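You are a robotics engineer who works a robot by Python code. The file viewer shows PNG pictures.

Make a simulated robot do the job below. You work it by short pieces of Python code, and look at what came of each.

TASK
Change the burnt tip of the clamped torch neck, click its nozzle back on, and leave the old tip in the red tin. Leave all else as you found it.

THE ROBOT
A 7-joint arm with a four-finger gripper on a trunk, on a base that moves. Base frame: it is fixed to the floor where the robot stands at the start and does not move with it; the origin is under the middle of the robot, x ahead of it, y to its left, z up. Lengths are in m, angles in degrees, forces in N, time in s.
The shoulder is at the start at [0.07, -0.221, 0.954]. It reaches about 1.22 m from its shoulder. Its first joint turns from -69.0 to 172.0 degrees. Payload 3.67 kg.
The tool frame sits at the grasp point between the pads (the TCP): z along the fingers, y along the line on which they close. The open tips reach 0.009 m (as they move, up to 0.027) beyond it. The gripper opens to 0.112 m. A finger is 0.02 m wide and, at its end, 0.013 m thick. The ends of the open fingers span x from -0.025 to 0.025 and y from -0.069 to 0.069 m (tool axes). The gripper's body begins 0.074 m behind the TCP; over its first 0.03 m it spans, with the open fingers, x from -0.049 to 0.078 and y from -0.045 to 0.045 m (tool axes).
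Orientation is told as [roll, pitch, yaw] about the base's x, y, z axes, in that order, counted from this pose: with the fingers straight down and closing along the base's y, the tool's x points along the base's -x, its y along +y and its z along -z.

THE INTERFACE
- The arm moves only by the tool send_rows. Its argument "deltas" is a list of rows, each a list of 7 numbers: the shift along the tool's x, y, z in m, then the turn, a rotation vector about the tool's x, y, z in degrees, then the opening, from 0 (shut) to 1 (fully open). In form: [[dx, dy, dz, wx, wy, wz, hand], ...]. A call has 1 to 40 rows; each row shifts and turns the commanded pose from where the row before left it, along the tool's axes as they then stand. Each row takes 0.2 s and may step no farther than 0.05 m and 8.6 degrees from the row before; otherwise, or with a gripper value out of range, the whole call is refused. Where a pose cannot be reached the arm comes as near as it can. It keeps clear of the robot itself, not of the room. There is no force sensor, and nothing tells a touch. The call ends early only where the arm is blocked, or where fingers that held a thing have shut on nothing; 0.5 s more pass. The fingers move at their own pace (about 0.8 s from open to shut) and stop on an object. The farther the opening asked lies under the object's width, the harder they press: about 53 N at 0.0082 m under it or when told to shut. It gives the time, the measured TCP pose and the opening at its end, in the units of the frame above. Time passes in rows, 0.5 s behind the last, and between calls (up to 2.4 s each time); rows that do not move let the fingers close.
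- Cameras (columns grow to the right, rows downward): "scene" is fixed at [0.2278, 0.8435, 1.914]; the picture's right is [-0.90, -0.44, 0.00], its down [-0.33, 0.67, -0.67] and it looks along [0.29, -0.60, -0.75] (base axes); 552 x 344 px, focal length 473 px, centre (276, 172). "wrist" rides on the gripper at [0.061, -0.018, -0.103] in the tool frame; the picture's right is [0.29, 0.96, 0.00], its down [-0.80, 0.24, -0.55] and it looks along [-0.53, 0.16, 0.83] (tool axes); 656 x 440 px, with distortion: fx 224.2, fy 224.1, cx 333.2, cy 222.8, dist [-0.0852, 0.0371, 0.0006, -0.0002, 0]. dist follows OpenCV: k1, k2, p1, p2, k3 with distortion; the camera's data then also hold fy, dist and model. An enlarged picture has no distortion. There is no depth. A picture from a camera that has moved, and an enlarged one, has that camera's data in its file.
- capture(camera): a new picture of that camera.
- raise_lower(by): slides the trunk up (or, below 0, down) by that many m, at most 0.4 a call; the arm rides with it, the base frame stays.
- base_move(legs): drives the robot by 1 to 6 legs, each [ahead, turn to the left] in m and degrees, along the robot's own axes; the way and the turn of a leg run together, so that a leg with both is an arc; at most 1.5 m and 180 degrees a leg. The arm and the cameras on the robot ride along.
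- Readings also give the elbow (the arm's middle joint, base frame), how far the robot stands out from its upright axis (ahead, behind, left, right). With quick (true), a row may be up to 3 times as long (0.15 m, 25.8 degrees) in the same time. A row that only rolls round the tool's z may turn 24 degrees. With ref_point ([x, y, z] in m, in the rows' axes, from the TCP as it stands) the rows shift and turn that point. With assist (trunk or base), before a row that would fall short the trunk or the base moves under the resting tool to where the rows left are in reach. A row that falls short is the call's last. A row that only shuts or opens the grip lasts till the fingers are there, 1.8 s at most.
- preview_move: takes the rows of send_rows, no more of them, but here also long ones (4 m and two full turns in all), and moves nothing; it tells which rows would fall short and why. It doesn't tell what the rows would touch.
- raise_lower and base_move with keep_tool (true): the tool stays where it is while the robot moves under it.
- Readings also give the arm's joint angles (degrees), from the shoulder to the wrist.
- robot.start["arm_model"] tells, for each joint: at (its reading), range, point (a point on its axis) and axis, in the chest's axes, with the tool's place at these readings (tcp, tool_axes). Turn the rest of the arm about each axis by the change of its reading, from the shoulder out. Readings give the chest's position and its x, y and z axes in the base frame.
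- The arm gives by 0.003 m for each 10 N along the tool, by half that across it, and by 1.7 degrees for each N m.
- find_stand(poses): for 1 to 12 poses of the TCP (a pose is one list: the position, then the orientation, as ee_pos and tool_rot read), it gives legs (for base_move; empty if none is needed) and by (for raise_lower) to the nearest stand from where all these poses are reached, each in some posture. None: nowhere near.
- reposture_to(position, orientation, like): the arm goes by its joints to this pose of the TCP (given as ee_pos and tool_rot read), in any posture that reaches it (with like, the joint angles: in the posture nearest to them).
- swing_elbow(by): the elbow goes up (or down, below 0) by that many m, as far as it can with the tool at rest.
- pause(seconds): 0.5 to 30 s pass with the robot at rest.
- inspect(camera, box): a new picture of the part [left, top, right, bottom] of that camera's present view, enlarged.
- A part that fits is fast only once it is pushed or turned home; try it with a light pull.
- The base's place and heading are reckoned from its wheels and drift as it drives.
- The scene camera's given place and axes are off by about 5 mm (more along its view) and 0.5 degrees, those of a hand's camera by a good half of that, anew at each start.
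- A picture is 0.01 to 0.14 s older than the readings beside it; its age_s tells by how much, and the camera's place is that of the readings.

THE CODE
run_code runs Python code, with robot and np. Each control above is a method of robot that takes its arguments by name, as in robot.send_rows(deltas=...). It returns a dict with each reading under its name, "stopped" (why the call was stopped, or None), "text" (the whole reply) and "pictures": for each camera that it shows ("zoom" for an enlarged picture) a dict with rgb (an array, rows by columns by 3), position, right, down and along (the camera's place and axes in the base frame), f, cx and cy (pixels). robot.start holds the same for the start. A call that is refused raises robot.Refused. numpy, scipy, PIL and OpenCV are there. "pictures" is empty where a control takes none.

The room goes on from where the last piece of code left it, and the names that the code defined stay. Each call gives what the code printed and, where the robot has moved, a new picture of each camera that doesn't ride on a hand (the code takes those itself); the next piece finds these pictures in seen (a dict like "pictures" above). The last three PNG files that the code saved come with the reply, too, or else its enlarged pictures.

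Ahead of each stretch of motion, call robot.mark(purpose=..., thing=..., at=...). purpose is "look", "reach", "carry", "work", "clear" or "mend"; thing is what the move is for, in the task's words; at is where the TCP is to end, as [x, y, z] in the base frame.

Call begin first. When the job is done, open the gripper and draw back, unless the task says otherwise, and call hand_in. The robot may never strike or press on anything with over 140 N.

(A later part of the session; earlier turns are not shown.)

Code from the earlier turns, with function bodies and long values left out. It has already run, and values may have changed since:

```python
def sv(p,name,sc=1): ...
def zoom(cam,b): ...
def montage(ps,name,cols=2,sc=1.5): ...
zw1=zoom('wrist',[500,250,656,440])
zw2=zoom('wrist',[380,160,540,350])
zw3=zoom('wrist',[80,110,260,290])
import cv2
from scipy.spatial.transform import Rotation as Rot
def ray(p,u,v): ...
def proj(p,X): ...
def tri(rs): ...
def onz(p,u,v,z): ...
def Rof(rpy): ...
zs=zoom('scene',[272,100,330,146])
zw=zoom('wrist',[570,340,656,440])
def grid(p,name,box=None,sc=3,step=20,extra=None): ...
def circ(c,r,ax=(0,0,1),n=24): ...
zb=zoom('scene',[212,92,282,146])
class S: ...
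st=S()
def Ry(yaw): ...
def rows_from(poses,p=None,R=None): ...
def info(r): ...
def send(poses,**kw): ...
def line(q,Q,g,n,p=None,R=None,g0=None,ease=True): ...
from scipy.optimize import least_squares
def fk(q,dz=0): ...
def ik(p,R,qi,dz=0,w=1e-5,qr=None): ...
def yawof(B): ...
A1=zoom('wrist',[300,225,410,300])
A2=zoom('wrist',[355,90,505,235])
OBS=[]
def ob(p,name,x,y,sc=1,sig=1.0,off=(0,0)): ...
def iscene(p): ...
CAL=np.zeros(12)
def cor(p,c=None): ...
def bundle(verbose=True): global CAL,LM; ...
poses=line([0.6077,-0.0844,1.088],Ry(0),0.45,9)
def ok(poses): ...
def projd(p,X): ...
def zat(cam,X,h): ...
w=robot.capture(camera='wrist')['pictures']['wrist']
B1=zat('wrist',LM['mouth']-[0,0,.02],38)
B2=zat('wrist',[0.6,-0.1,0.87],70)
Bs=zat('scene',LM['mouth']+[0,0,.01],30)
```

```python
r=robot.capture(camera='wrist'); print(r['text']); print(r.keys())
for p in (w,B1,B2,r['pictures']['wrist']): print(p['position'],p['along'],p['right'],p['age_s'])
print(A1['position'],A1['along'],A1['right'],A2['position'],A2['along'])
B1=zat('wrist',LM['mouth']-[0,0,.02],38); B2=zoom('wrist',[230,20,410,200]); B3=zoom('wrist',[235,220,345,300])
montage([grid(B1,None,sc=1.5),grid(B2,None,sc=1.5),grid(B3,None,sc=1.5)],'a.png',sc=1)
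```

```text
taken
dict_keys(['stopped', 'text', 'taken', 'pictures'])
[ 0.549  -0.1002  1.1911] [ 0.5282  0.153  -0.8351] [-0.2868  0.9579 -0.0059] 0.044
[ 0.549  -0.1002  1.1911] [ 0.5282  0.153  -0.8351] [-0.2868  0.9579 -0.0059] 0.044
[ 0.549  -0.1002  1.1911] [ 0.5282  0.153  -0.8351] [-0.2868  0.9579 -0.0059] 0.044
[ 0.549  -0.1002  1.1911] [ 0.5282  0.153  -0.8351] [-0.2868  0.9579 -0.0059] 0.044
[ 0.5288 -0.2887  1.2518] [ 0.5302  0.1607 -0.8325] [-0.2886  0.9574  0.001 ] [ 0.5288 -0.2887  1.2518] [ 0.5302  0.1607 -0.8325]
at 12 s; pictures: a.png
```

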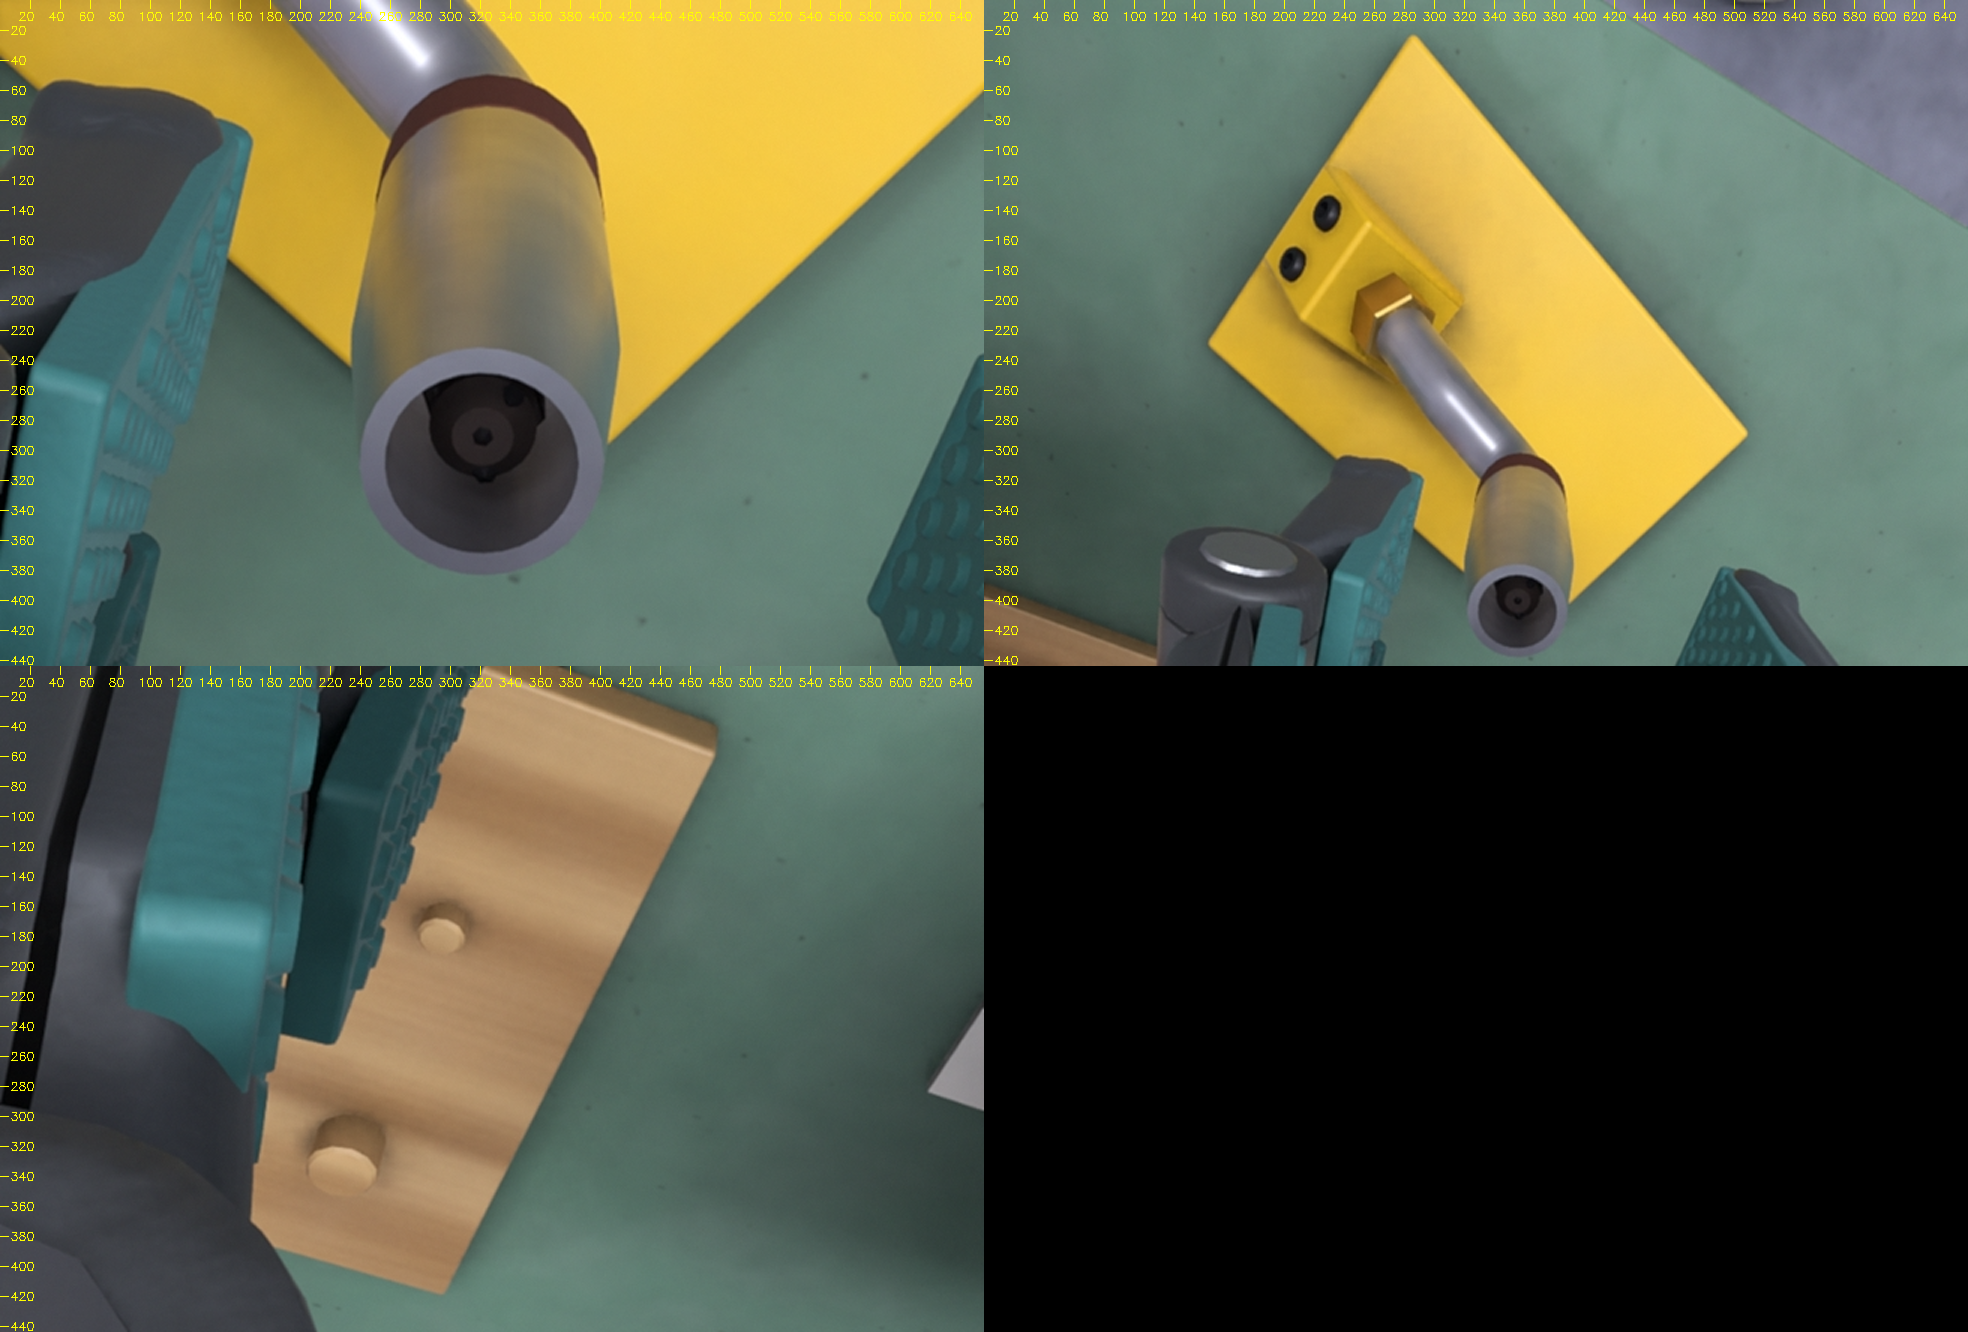

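```python
for p,e,t in [(zw1,robot.start['ee_pos'],robot.start['tool_rot']),(A1,[0.5899,-0.2694,1.1497],[0,-0.1,0]),(B1,st.r['ee_pos'],st.r['tool_rot'])]:
    R=Rof(t); print(R.T@(p['position']-e),R.T@p['along'],R.T@p['right'])
ob(B1,'mouth',482,461.5,1.5)
for n,a in dict(c3=(1413,34),c1=(1749,433),c4=(1208,344),bolt1=(1324,210),bolt2=(1290,262)).items(): ob(B2,n,a[0]-984,a[1],1.5)
for n,a in dict(b1=(715,755),peg=(442,936),bigpeg=(342,1171),b4=(443,1295)).items(): ob(B3,n,a[0],a[1]-666,1.5)
ob(A1,'bigpeg',761,824,2.5); ob(A1,'b4',827,1008,2.5)
bundle()
print(onz(cor(B1),482/1.5,461.5/1.5,LM['mouth'][2]))
```

```text
[ 0.059  -0.0193 -0.1029] [-0.5313  0.1615  0.8316] [ 0.2894  0.9572 -0.001 ]
[ 0.0609 -0.0193 -0.1022] [-0.5287  0.1607  0.8334] [ 0.2886  0.9574 -0.0015]
[ 0.0593 -0.0185 -0.1048] [-0.5306  0.1607  0.8322] [0.2901 0.9569 0.0002]
cal mm [ 2.8022  2.1671 -1.1237 -0.1697  0.5889  2.4271] deg [-0.1127 -0.7061  0.395  -0.6389 -0.3519 -0.0615] rms 1.3483741016956035
 out 2 c2 [-0.5366 -2.559 ]
 out 6 bolt1 [ 0.1875 -3.1284]
 out 7 bolt2 [ 0.0046 -2.5567]
 out 8 mouth [ 0.4965 -3.3528]
 out 16 bolt2 [0.4761 2.5595]
 out 18 mouth [0.2665 5.5836]
 out 41 b1 [-0.5078 -4.178 ]
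 out 42 peg [-0.4106 -3.8326]
 out 45 bigpeg [-0.0139  3.6452]
 out 46 b4 [0.0162 4.2022]
b1 [ 0.7855 -0.0657  0.8655]
b4 [ 0.9826 -0.0926  0.8695]
bigpeg [ 0.9281 -0.125   0.8799]
bolt1 [ 0.5668 -0.1611  0.9066]
bolt2 [ 0.5829 -0.1692  0.9069]
c1 [ 0.5936 -0.0001  0.867 ]
c2 [ 0.6986 -0.0546  0.8694]
c3 [ 0.5163 -0.1499  0.8663]
c4 [ 0.6222 -0.2051  0.8662]
hole [ 0.9188 -0.1946  0.8757]
k1 [ 0.8179 -0.1955  0.8739]
k2 [ 0.8215 -0.1665  0.8746]
k3 [ 0.9404 -0.1824  0.8758]
k4 [ 0.9363 -0.2118  0.8759]
mouth [ 0.6142 -0.0843  1.0447]
peg [ 0.8487 -0.1143  0.873 ]
tiptop [ 0.8387 -0.1837  0.9016]
[ 0.6141 -0.0842  1.0447]
at 12 s; pictures: none, as the robot has not moved
```

```python
STN={}
def skey(p): return tuple(np.round(p['position'],4))
def cor(p,c=None,s=None):
    c=CAL if c is None else c
    if iscene(p): c=c[:6]
    else: c=c[6:12]+(STN.get(skey(p),np.zeros(6)) if s is None else s)
    B=np.stack([p['right'],p['down'],p['along']],1); U,_,V=np.linalg.svd(B); B=U@V; B2=B@cv2.Rodrigues(c[3:].copy())[0]
    q=dict(p); q['position']=p['position']+B@c[:3]; q['right'],q['down'],q['along']=B2.T; return q
def bundle(verbose=True,sp=0.0008,sr=0.12):
    global CAL,LM,STN
    names=sorted({o[1] for o in OBS if len({skey(x[0]) for x in OBS if x[1]==o[1]})>1}); O=[o for o in OBS if o[1] in names]
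    keys=list(dict.fromkeys(skey(o[0]) for o in O if not iscene(o[0]))); K=len(keys)
    X0=np.array([tri([ray(o[0],o[2],o[3]) for o in O if o[1]==n])[0] for n in names])
    pri=np.r_[.004,.004,.008,[np.radians(.4)]*3,[.002]*2,.004,[np.radians(.25)]*3]; ps=np.r_[[sp]*3,[np.radians(sr)]*3]
    def f(x):
        c=x[:12];Sx=x[12:12+6*K].reshape(K,6);X=x[12+6*K:].reshape(-1,3);res=[];cache={}
        for p,n,u,v,s in O:
            if id(p) not in cache: cache[id(p)]=cor(p,c,None if iscene(p) else Sx[keys.index(skey(p))])
            Xn=X[names.index(n)]; d=(Xn-p['position'])@p['along']; sg=s*np.hypot(0.6,p['f']*0.00015/d)
            res.append((proj(cache[id(p)],Xn)-[u,v])/sg)
        return np.r_[np.concatenate(res),c/pri,(Sx/ps).ravel()]
    s=least_squares(f,np.r_[np.zeros(12+6*K),X0.ravel()],x_scale=1e-3); CAL=s.x[:12]; LM=dict(zip(names,s.x[12+6*K:].reshape(-1,3))); STN=dict(zip(keys,s.x[12:12+6*K].reshape(K,6)))
    print('cal mm',CAL[[0,1,2,6,7,8]]*1e3,'deg',np.degrees(CAL[[3,4,5,9,10,11]]),'rms',np.sqrt(np.mean(s.fun**2)))
    for k,o in enumerate(O):
        if np.abs(s.fun[2*k:2*k+2]).max()>2.5: print(' out',k,o[1],s.fun[2*k:2*k+2])
    C=np.sqrt(np.diag(np.linalg.inv(s.jac.T@s.jac)))[12+6*K:].reshape(-1,3)
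    if verbose:
        for k in keys: print(np.array(k),STN[k][:3]*1e3,np.degrees(STN[k][3:]))
        for n,c in zip(names,C): print(n,LM[n],(c*1e3).round(1))
bundle()
print(st.r['text'])
print('raw',onz(B1,482/1.5,461.5/1.5,1.0457))
```

```text
cal mm [ 0.8376  0.4034 -1.4979 -0.0854  0.1995  0.4047] deg [-0.243  -0.42    0.1011 -0.0301 -0.0308  0.028 ] rms 0.4435378629867874
[ 0.3663 -0.6148  1.133 ] [ 0.4315 -0.1866 -0.1925] [ 0.0108  0.0256 -0.0503]
[ 0.5288 -0.2887  1.2518] [-0.6685  0.9869  0.0282] [-0.036   0.0518  0.0172]
[ 0.549  -0.1002  1.1911] [ 0.2233 -0.7684  0.1805] [ 0.0183 -0.0845  0.0395]
b1 [ 0.7795 -0.0652  0.8657] [3.1 2.4 3.6]
b4 [ 0.9747 -0.0922  0.8676] [3.7 2.6 4. ]
bigpeg [ 0.921  -0.1244  0.8783] [3.4 2.5 3.9]
bolt1 [ 0.5617 -0.1607  0.908 ] [2.8 2.3 3.3]
bolt2 [ 0.5777 -0.1689  0.9079] [2.8 2.3 3.3]
c1 [0.5878 0.0003 0.8684] [2.9 2.4 3.3]
c2 [ 0.6931 -0.0537  0.8696] [3.  2.4 3.4]
c3 [ 0.5106 -0.1495  0.8679] [2.9 2.3 3.3]
c4 [ 0.6166 -0.2045  0.8677] [2.9 2.3 3.6]
hole [ 0.9126 -0.1937  0.8749] [3.4 2.5 3.9]
k1 [ 0.8121 -0.1947  0.874 ] [3.1 2.4 3.7]
k2 [ 0.8157 -0.1657  0.8746] [3.1 2.4 3.7]
k3 [ 0.9341 -0.1815  0.8748] [3.4 2.5 3.9]
k4 [ 0.93   -0.2108  0.875 ] [3.4 2.5 4. ]
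mouth [ 0.6102 -0.0843  1.0452] [2.6 2.1 3.2]
peg [ 0.8426 -0.1136  0.8725] [3.2 2.5 3.7]
tiptop [ 0.8331 -0.183   0.9014] [3.1 2.4 3.7]
clock: 11.8
ee_pos: [0.608, -0.0826, 1.086]
tool_rot: [-0.4, 0.2, -0.2]
finger_gap: 0.0497
joint angles: [145.6, 33.4, 61.2, 106.2, -45.8, -86.3, 59.3]
elbow: [0.3395, -0.4834, 1.3207]
joints allow a turn about the tool's z of: [140.0, -250.0]
trunk travel left (down, up): [-0.402, 0.438]
robot x, y, heading: [-0.0024, -0.0009, 0.3]
stands out: [0.665, 0.28, 0.3, 0.572]
chest position: [-0.0006, -0.0006, 0.9552]
chest axes: [[1.0, -0.0001, -0.0002], [0.0001, 1.0, 0.0004], [0.0002, -0.0004, 1.0]]
raw [ 0.6105 -0.0841  1.0457]
at 12 s; pictures: none, as the robot has not moved
```

```python
F1=zoom('wrist',[350,160,440,295]); F2=zoom('wrist',[225,130,325,270]); F3=zoom('wrist',[365,165,425,220]); 
Fs=zat('scene',[0.608,-0.0826,1.10],29)
grid(F1,'a.png',sc=2.5); grid(F2,'b.png',sc=2.5); grid(Fs,'c.png',sc=3)
P=np.array(st.r['ee_pos']);R=Rof(st.r['tool_rot'])
for (u,v) in [(342,1000),(417,1019),(443,1031),(519,1052),(501,718),(362,678)]:
    o,d=ray(cor(Bs),u/1.75,(v-666)/1.75); o=R.T@(o-P); d=R.T@d; print(o+d*(0.036-o[1])/d[1])
```

```text
[-0.0265  0.036   0.0214]
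[-0.0042  0.036   0.0198]
[0.0036 0.036  0.0211]
[0.0259 0.036  0.0201]
[ 0.0171  0.036  -0.0883]
[-0.0215  0.036  -0.0881]
at 12 s; pictures: a.png, b.png, c.png
```

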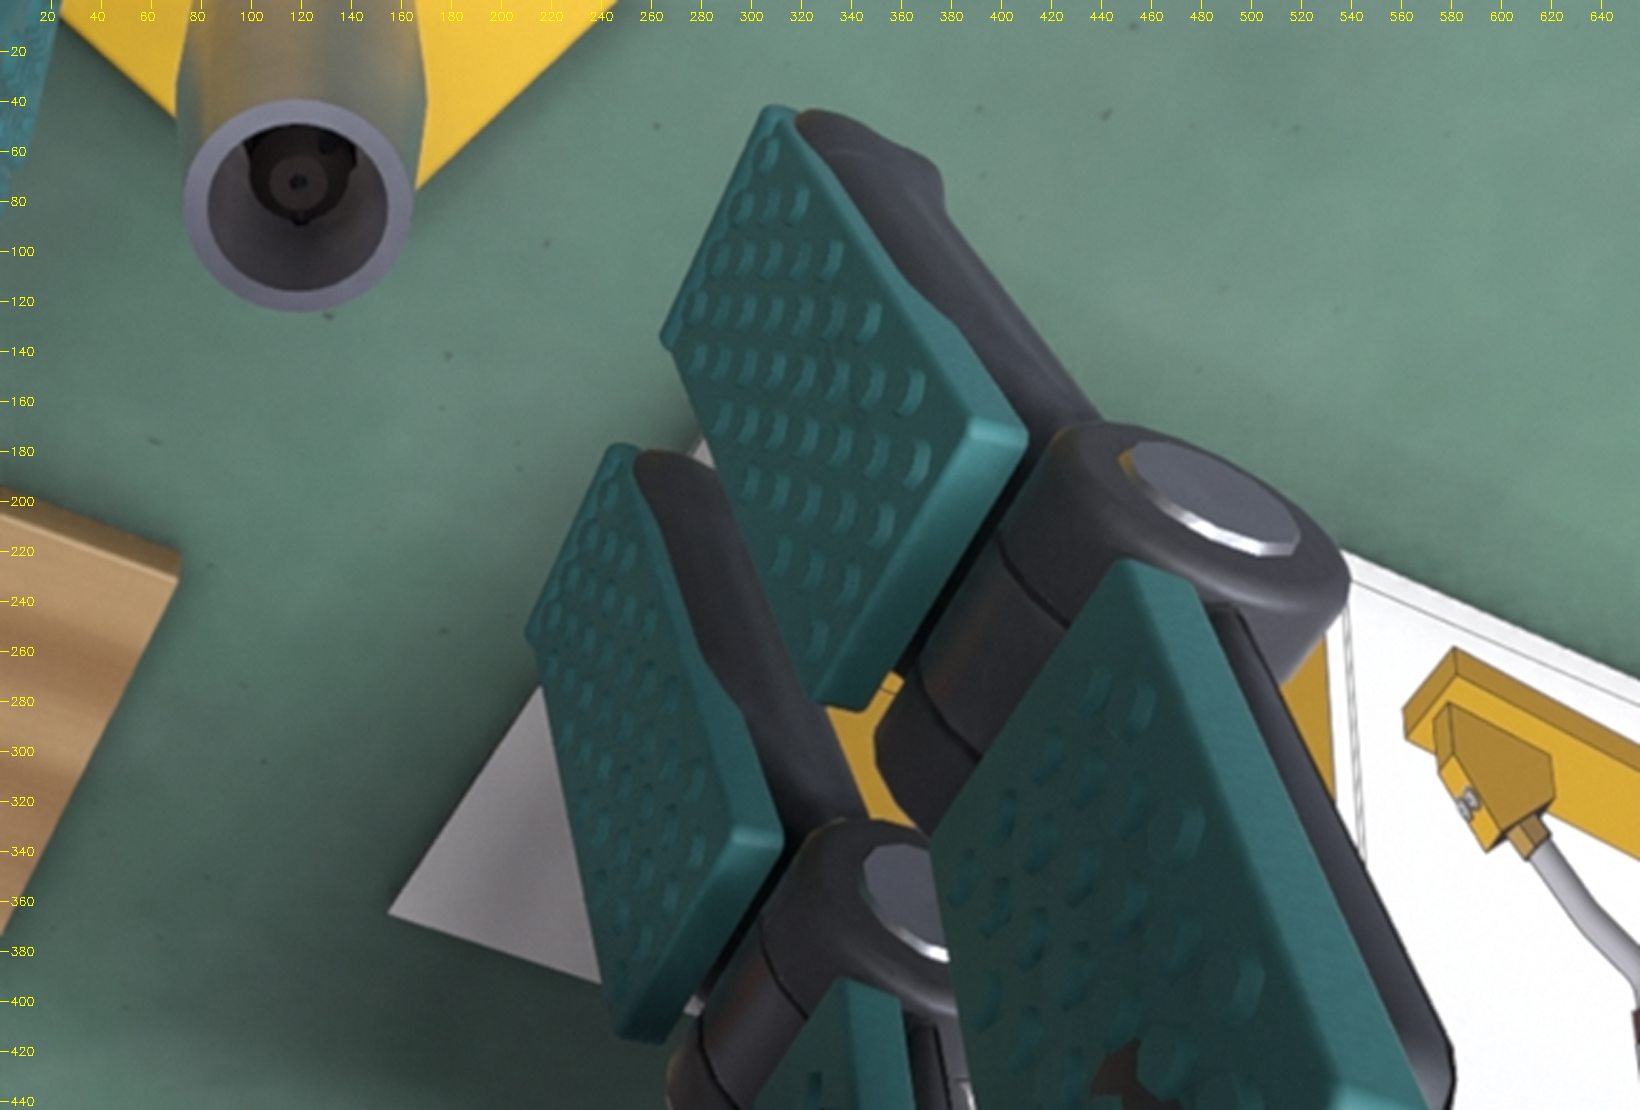

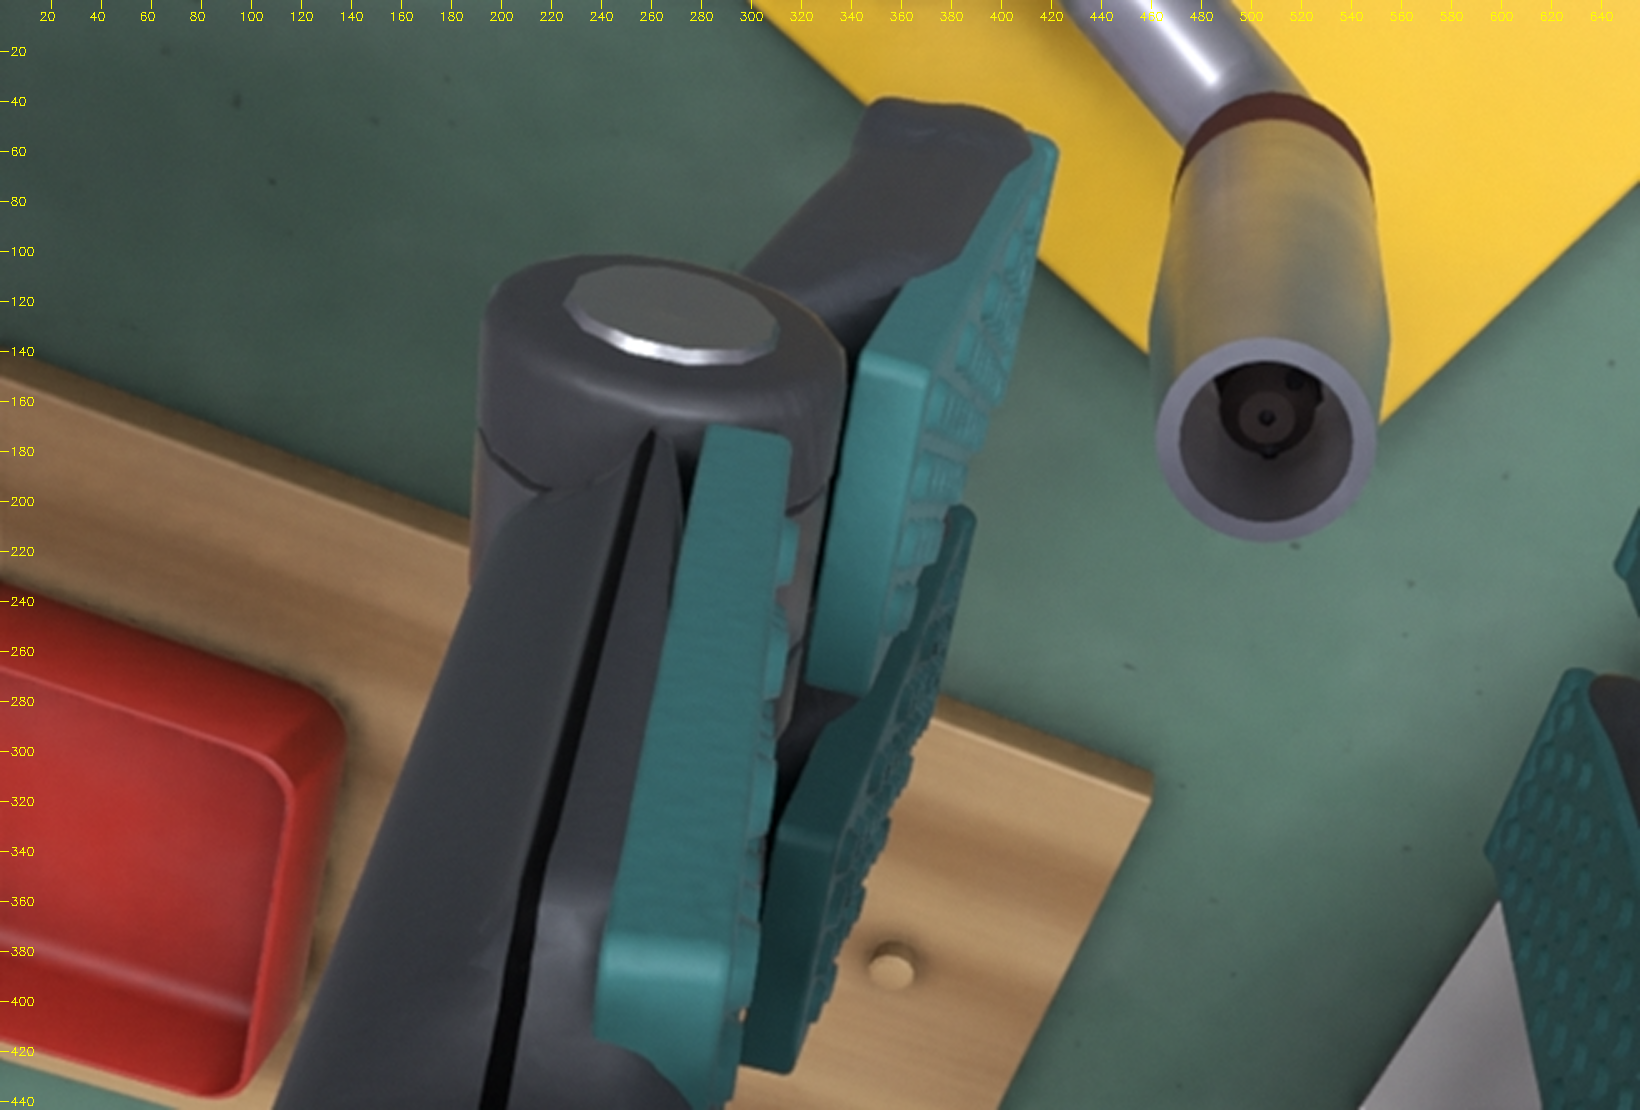

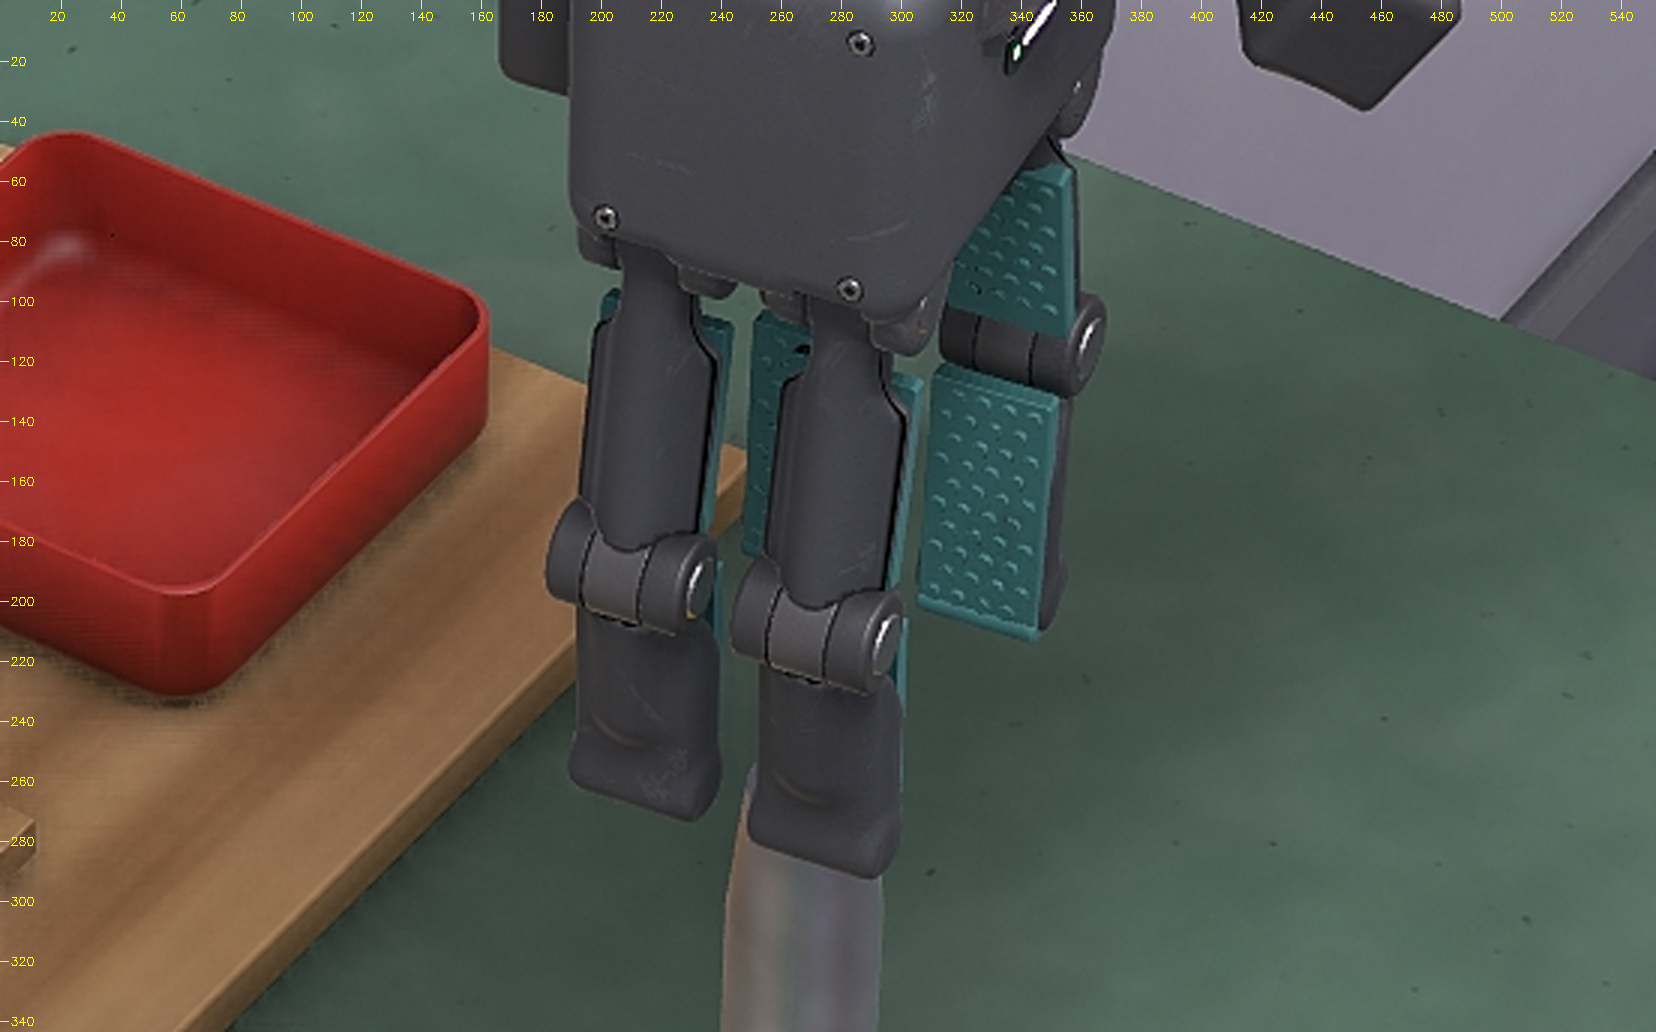

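```python
al=np.array([-0.5302,0.161,0.8324]);al/=np.linalg.norm(al); ri=np.array([0.2894,0.9572,-0.0005]); ri-=al*(ri@al); ri/=np.linalg.norm(ri); BT0=np.stack([ri,np.cross(al,ri),al],1); CT0=np.array([0.061,-0.018,-0.103])
def tcam(p,C=None,B=None):
    q=dict(p); q['position']=CT if C is None else C; q['right'],q['down'],q['along']=(BT if B is None else B).T; return q
FE=[]
def fe(p,sc,k,sy,lst,off=(0,0)):
    for (xi,top,u,v) in lst: FE.append((p,k,sy,xi,top,(u-off[0]+.5)/sc-.5,(v-off[1]+.5)/sc-.5))
fe(F1,2.5,0,1,[(0,0,766,107),(1,0,659,341),(2,0,610,446),(3,0,524,636),(0,1,972,430),(2,1,736,838),(1,1,812,702),(3,1,613,1035)])
fe(F2,2.5,0,-1,[(0,0,1059,147),(2,0,977,516),(0,1,926,376),(1,1,866,697),(2,1,838,838),(3,1,793,1075)])
fe(zw2,1.5,1,1,[(0,0,1421,143),(1,0,1360,237),(2,0,1327,284),(3,0,1280,358),(0,1,1605,335),(1,1,1500,438),(2,1,1450,495),(3,1,1375,568)],(984,0))
fe(zw3,1.5,1,-1,[(0,0,741,775),(1,0,735,915),(2,0,730,975),(3,0,726,1085),(0,1,523,893)],(0,666))
def f(x):
    C=x[:3];B=BT0@cv2.Rodrigues(x[3:6].copy())[0];a,b,dl,L,z0,z1=x[6:12];res=[]
    for p,k,sy,xi,top,u,v in FE:
        X=[[a,b,-b,-a][xi],sy*([0.0497,0.1119][k]/2+dl),[z0,z1][k]-top*L]; res.append((proj(tcam(p,C,B),X)-[u,v])/1.5)
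    return np.r_[np.concatenate(res),(C-CT0)/.003,x[3:6]/np.radians(.25),(z1-0.0085)/.001]
s=least_squares(f,np.r_[CT0,0,0,0,.025,.005,0,.046,.025,.009],x_scale=1e-3); print(s.x*1e3,np.sqrt(np.mean(s.fun**2))); print(np.sqrt(np.diag(np.linalg.inv(s.jac.T@s.jac)))*1e3); print(s.fun.round(1))
CT=s.x[:3];BT=BT0@cv2.Rodrigues(s.x[3:6].copy())[0]
for z in (0.038,0.040,0.042): print(onz(tcam(B1),482/1.5,461.5/1.5,z), np.linalg.norm(onz(tcam(B1),360/1.5,461.5/1.5,z)-onz(tcam(B1),604.5/1.5,461.5/1.5,z)))
print('scene mouth dia',(898-736)/3/zs['f']*((LM['mouth']-zs['position'])@zs['along']))
```

```text
[  59.8793  -19.5929 -102.97     18.3619    0.3033    1.0249   24.9257
    5.3657    2.093    47.0796   26.5852    8.4967] 1.7914042281530955
[0.334  0.3013 1.0464 2.3109 2.2319 1.1574 0.1445 0.0928 0.1676 0.2997
 0.9895 0.95  ]
[ 1.5  1.2  2.8 -1.4  2.5  0.1  3.4 -2.2 -2.  -1.9 -1.5 -1.1 -1.8  0.
 -0.5  2.  -4.  -0.9 -3.6 -2.3  2.8  0.5  1.4  0.4  0.8  2.5  0.2  1.6
  0.  -0.3  0.2 -0.4  1.8 -1.   1.3 -0.7 -0.9 -2.2 -1.   2.3 -0.5  0.3
 -1.   4.3 -0.8  0.6 -1.7 -1.9 -1.1  0.  -2.1 -2.9  2.8  1.  -0.4 -0.5
  0.   4.2  0.1  0.2 -0. ]
[ 0.0028 -0.0035  0.038 ] 0.019234097307111574
[ 0.002  -0.0032  0.04  ] 0.01950697946149498
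[ 0.0012 -0.003   0.042 ] 0.019779861615878386
scene mouth dia 0.02009564998033071
at 12 s; pictures: none, as the robot has not moved
```

```python
def hold(n=1,g=None,ps=None):
    p,R,g0=ps[-1] if ps else (st.p,st.R,st.g); return [(np.array(p),R,g0 if g is None else g)]*n
tgt=np.array([0.6082,-0.0856,1.024])
robot.mark(purpose='reach',thing='nozzle',at=tgt.tolist())
ps=line(tgt,Ry(0),0.36,5); ps+=hold(1,ps=ps); send(ps)
C1=zoom('wrist',[270,160,420,300]); Cs=zat('scene',[0.608,-0.085,1.01],29)
grid(C1,'a.png',sc=2.5); grid(Cs,'b.png',sc=2)
print(Rof(st.r['tool_rot']).T@(C1['position']-st.r['ee_pos']))
```

```text
{'stopped': None, 'clock': 13.1, 'ee_pos': [0.6083, -0.0852, 1.0226], 'tool_rot': [-0.2, 0.0, -0.2], 'finger_gap': 0.0408, 'joint angles': [143.4, 34.3, 58.7, 111.2, -49.2, -80.4, 61.1], 'elbow': [0.3523, -0.4915, 1.3015], 'chest position': [-0.0006, -0.0006, 0.9548]}
cmd [ 0.6082 -0.0856  1.024 ] err mm [ 0.1  0.4 -1.4]
[ 0.061  -0.0199 -0.1014]
at 13 s; pictures: scene, a.png, b.png
```

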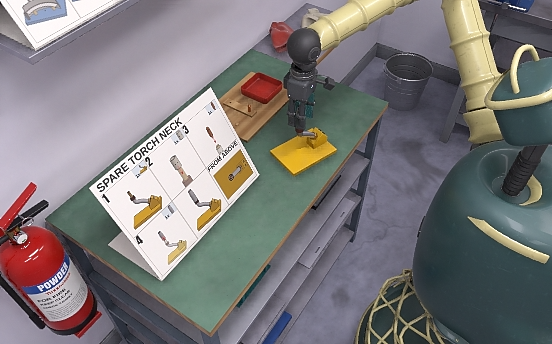

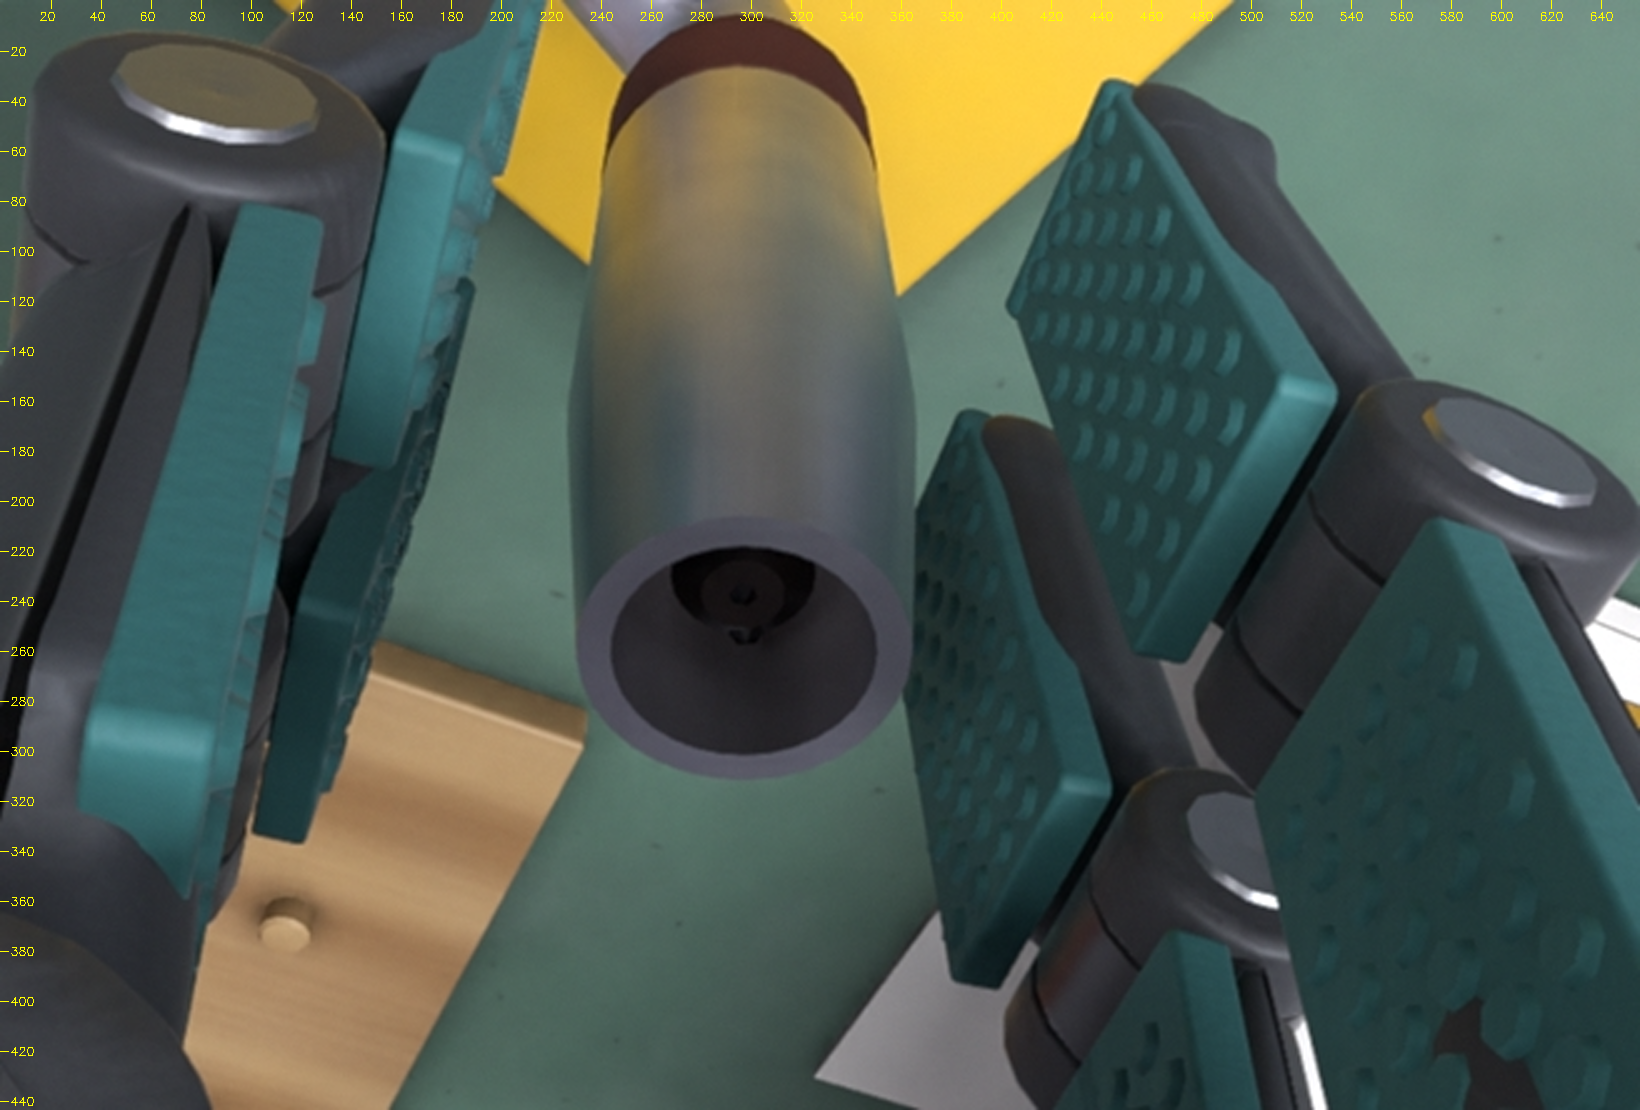

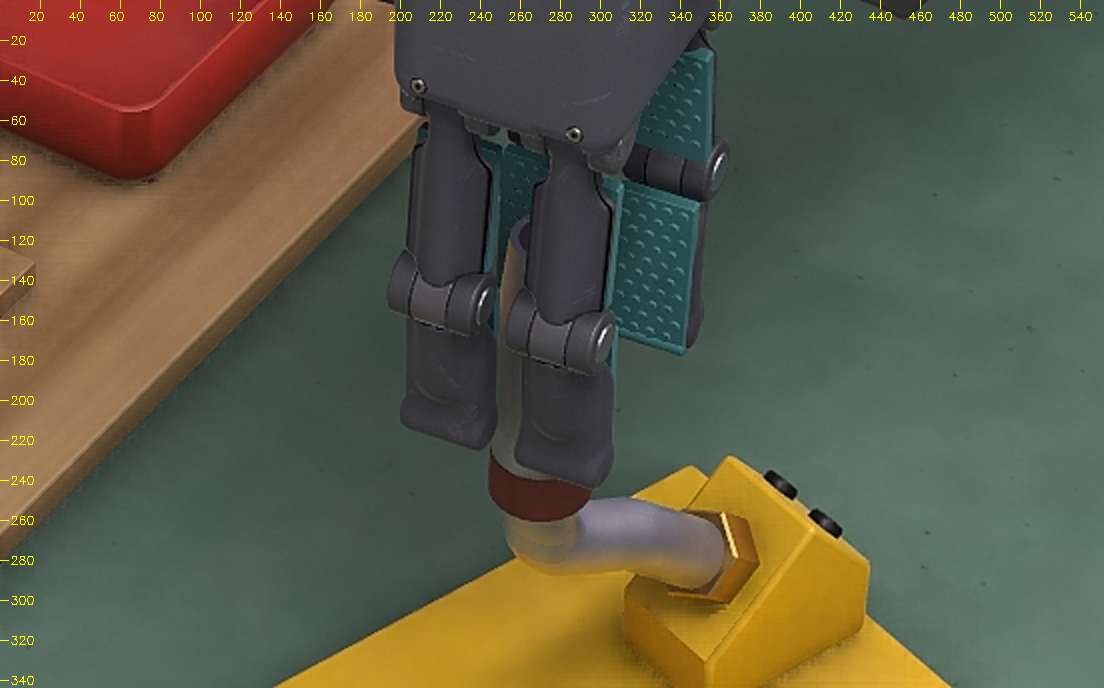

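```python
from scipy.ndimage import map_coordinates,gaussian_filter
def edges(p,c,r,dr,ax=(0,0,1),n=72,sel=None):
    im=gaussian_filter(p['rgb'].astype(float),(0.8,0.8,0)); a=proj(p,circ(c,r-dr,ax,n)); b=proj(p,circ(c,r+dr,ax,n)); out=[]; cc=proj(p,c)
    for i in range(n):
        m=(a[i]+b[i])/2-cc
        if sel is not None and not sel(np.degrees(np.arctan2(-m[1],m[0]))%360): continue
        t=np.linspace(0,1,61); xy=a[i]+np.outer(t,b[i]-a[i]); pr=np.stack([map_coordinates(im[...,k],[xy[:,1],xy[:,0]],order=1,mode='nearest') for k in range(3)],1)
        L=np.linalg.norm(b[i]-a[i]); g=gaussian_filter(np.linalg.norm(np.gradient(pr,axis=0),axis=1),0.6*60/L); j=np.argmax(g)
        if 1<j<59: out.append(xy[j])
    return np.array(out)
def fitc(p,pts,z,ax=None):
    X=np.array([onz(p,u,v,z) for u,v in pts])[:,:2]
    s=least_squares(lambda x:np.linalg.norm(X-x[:2],axis=1)-x[2],np.r_[X.mean(0),0.008],loss='cauchy',f_scale=0.0001,x_scale=1e-3); return np.r_[s.x[:2],z],s.x[2],np.median(np.abs(s.fun))
def circle(p,u,v,z,r,dr=0.0008,sel=None):
    c=onz(p,u,v,z)
    for k in range(2): pts=edges(p,c,r,dr,sel=sel); c,r,e=fitc(p,pts,z)
    return c,r,e,pts
print('scene',circle(cor(zs),272,67,1.045,.0078)[:3])
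for z in (0.040,0.042,0.044): print('B1',circle(tcam(B1),321,308,z,.0078)[:3])
for z in (-0.023,-0.021,-0.019): print('C1',circle(tcam(C1),297.5,259.5,z,.0078)[:3])
print('nominal')
for z in (0.040,0.042,0.044): print('B1',circle(tcam(B1,CT0,BT0),321,308,z,.0078)[:3])
for z in (-0.023,-0.021,-0.019): print('C1',circle(tcam(C1,CT0,BT0),297.5,259.5,z,.0078)[:3])
```

```text
scene (array([ 0.6104, -0.0844,  1.045 ]), np.float64(0.007891920978760786), np.float64(2.8859789122184266e-05))
B1 (array([ 0.0017, -0.0032,  0.04  ]), np.float64(0.007696562525197563), np.float64(2.3062522026361283e-05))
B1 (array([ 0.0009, -0.003 ,  0.042 ]), np.float64(0.007804092029918246), np.float64(2.3158206287400042e-05))
B1 (array([ 0.    , -0.0028,  0.044 ]), np.float64(0.007911518521343348), np.float64(2.6219908740490912e-05))
C1 (array([ 0.0009, -0.0006, -0.023 ]), np.float64(0.007635707512314704), np.float64(5.150296334463381e-05))
C1 (array([-0.0005, -0.0001, -0.021 ]), np.float64(0.007826190362244422), np.float64(5.250148893526331e-05))
C1 (array([-0.002 ,  0.0004, -0.019 ]), np.float64(0.008018378995767027), np.float64(5.100745703339252e-05))
nominal
B1 (array([-0.0002, -0.0008,  0.04  ]), np.float64(0.007787022094637626), np.float64(3.692525778993712e-06))
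B1 (array([-0.0011, -0.0006,  0.042 ]), np.float64(0.007895365211293751), np.float64(3.5116598389233963e-06))
B1 (array([-0.002 , -0.0003,  0.044 ]), np.float64(0.008005373952535559), np.float64(3.2718607867049387e-06))
C1 (array([-0.0003,  0.0017, -0.023 ]), np.float64(0.0078039803953664656), np.float64(1.3408931739449827e-05))
C1 (array([-0.0018,  0.0022, -0.021 ]), np.float64(0.007997690175501023), np.float64(9.143773570547548e-06))
C1 (array([-0.0033,  0.0027, -0.019 ]), np.float64(0.008197316041313404), np.float64(1.2986060122256553e-05))
at 13 s; pictures: none, as the robot has not moved
```

```python
robot.mark(purpose='reach',thing='nozzle',at=st.p.tolist())
send(hold(1,0.26)+hold(1,0.10))
C2=zoom('wrist',[270,160,420,300]); Cs2=zat('scene',[0.608,-0.085,1.01],29)
grid(C2,'a.png',sc=2.5); grid(Cs2,'b.png',sc=2)
def mouth(p,u=297.5,v=259.5,z=-0.021,R=0.008):
    q=tcam(p,CT0,BT0); c,r,e,_=circle(q,u,v,z,R,dr=0.0012); return CT0+(c-CT0)*R/r,e
print(mouth(C1),mouth(C2))
```

```text
{'stopped': None, 'clock': 14.1, 'ee_pos': [0.6087, -0.0856, 1.023], 'tool_rot': [0.0, 0.0, -0.1], 'finger_gap': 0.0234, 'joint angles': [143.4, 34.3, 58.7, 111.2, -49.2, -80.3, 61.0], 'elbow': [0.3527, -0.4889, 1.3019], 'chest position': [-0.0004, -0.0006, 0.9547]}
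cmd [ 0.6082 -0.0856  1.024 ] err mm [ 0.5  0.  -1. ]
(array([-0.0018,  0.0022, -0.021 ]), np.float64(6.1923594369562435e-06)) (array([ 0.0004,  0.0014, -0.0215]), np.float64(2.8472517132106107e-05))
at 14 s; pictures: scene, a.png, b.png
```

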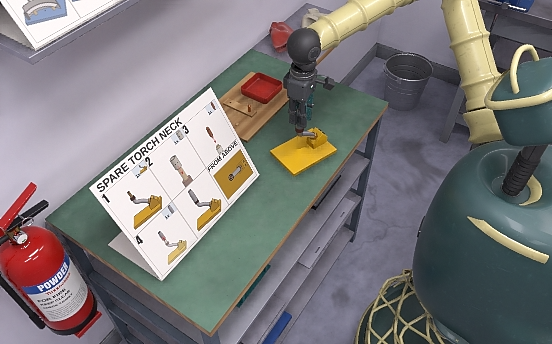

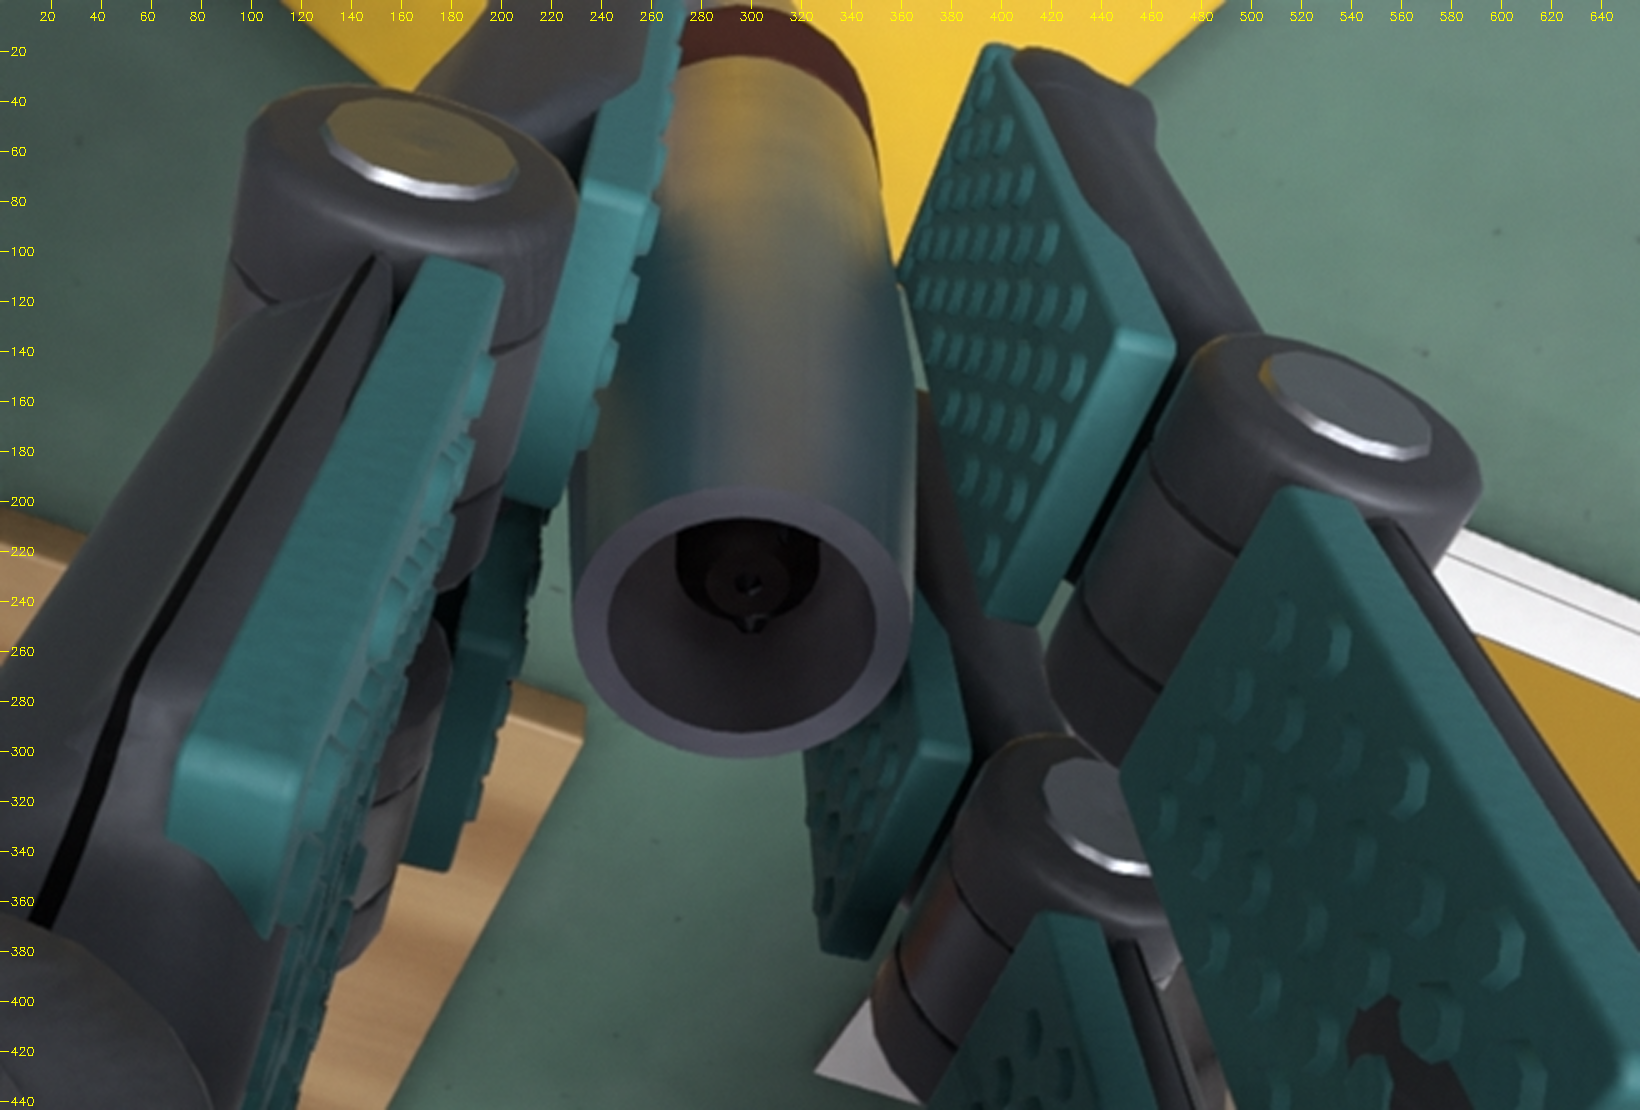

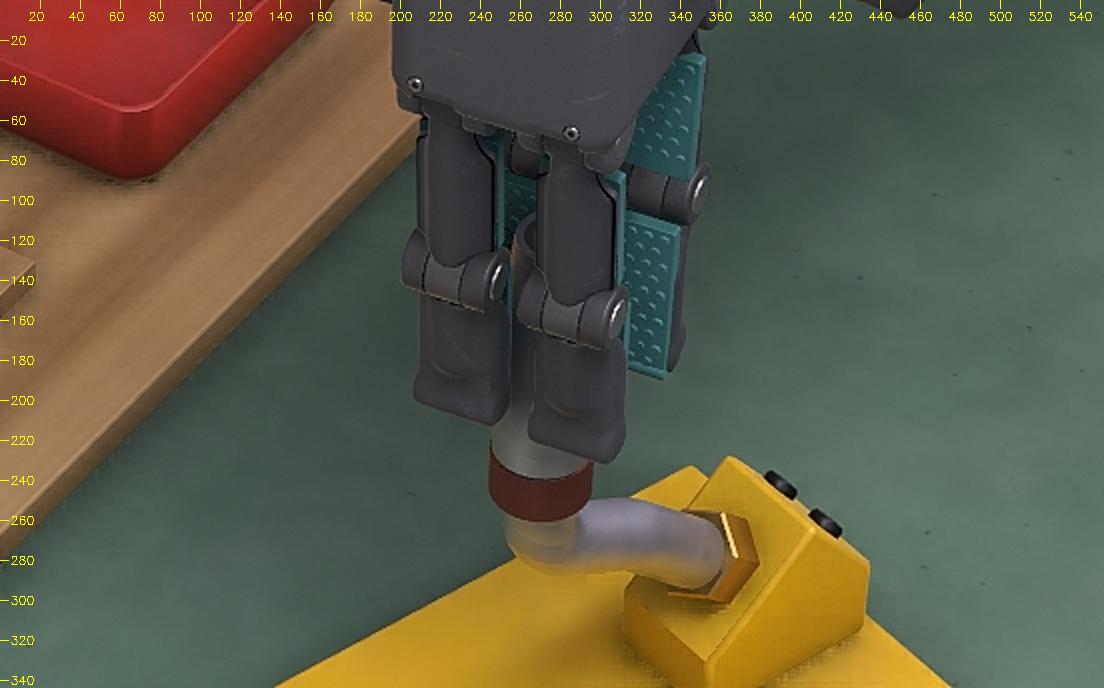

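```python
robot.mark(purpose='work',thing='nozzle',at=[0.6095,-0.0858,1.046])
ps=[(np.array([0.6095,-0.0858,1.0245]),Ry(0),0.10)]
ps+=line([0.6095,-0.0858,1.046],Ry(0),0.10,7,p=ps[-1][0],ease=False); send(ps)
C3=zoom('wrist',[270,160,420,300]); Cs3=zat('scene',[0.608,-0.085,1.01],29)
grid(C3,'a.png',sc=1.5); grid(Cs3,'b.png',sc=2)
print(mouth(C3,297,250))
```

```text
{'stopped': None, 'clock': 16.1, 'ee_pos': [0.6095, -0.0865, 1.049], 'tool_rot': [-0.1, 0.1, -0.1], 'finger_gap': 0.0234, 'joint angles': [144.3, 34.1, 59.7, 109.1, -47.8, -82.8, 60.1], 'elbow': [0.3427, -0.4839, 1.3079], 'chest position': [-0.0005, -0.0006, 0.9547]}
cmd [ 0.6095 -0.0858  1.046 ] err mm [ 0.  -0.7  3. ]
(array([ 0.0004,  0.0014, -0.0216]), np.float64(3.430293280275599e-05))
at 16 s; pictures: scene, a.png, b.png
```

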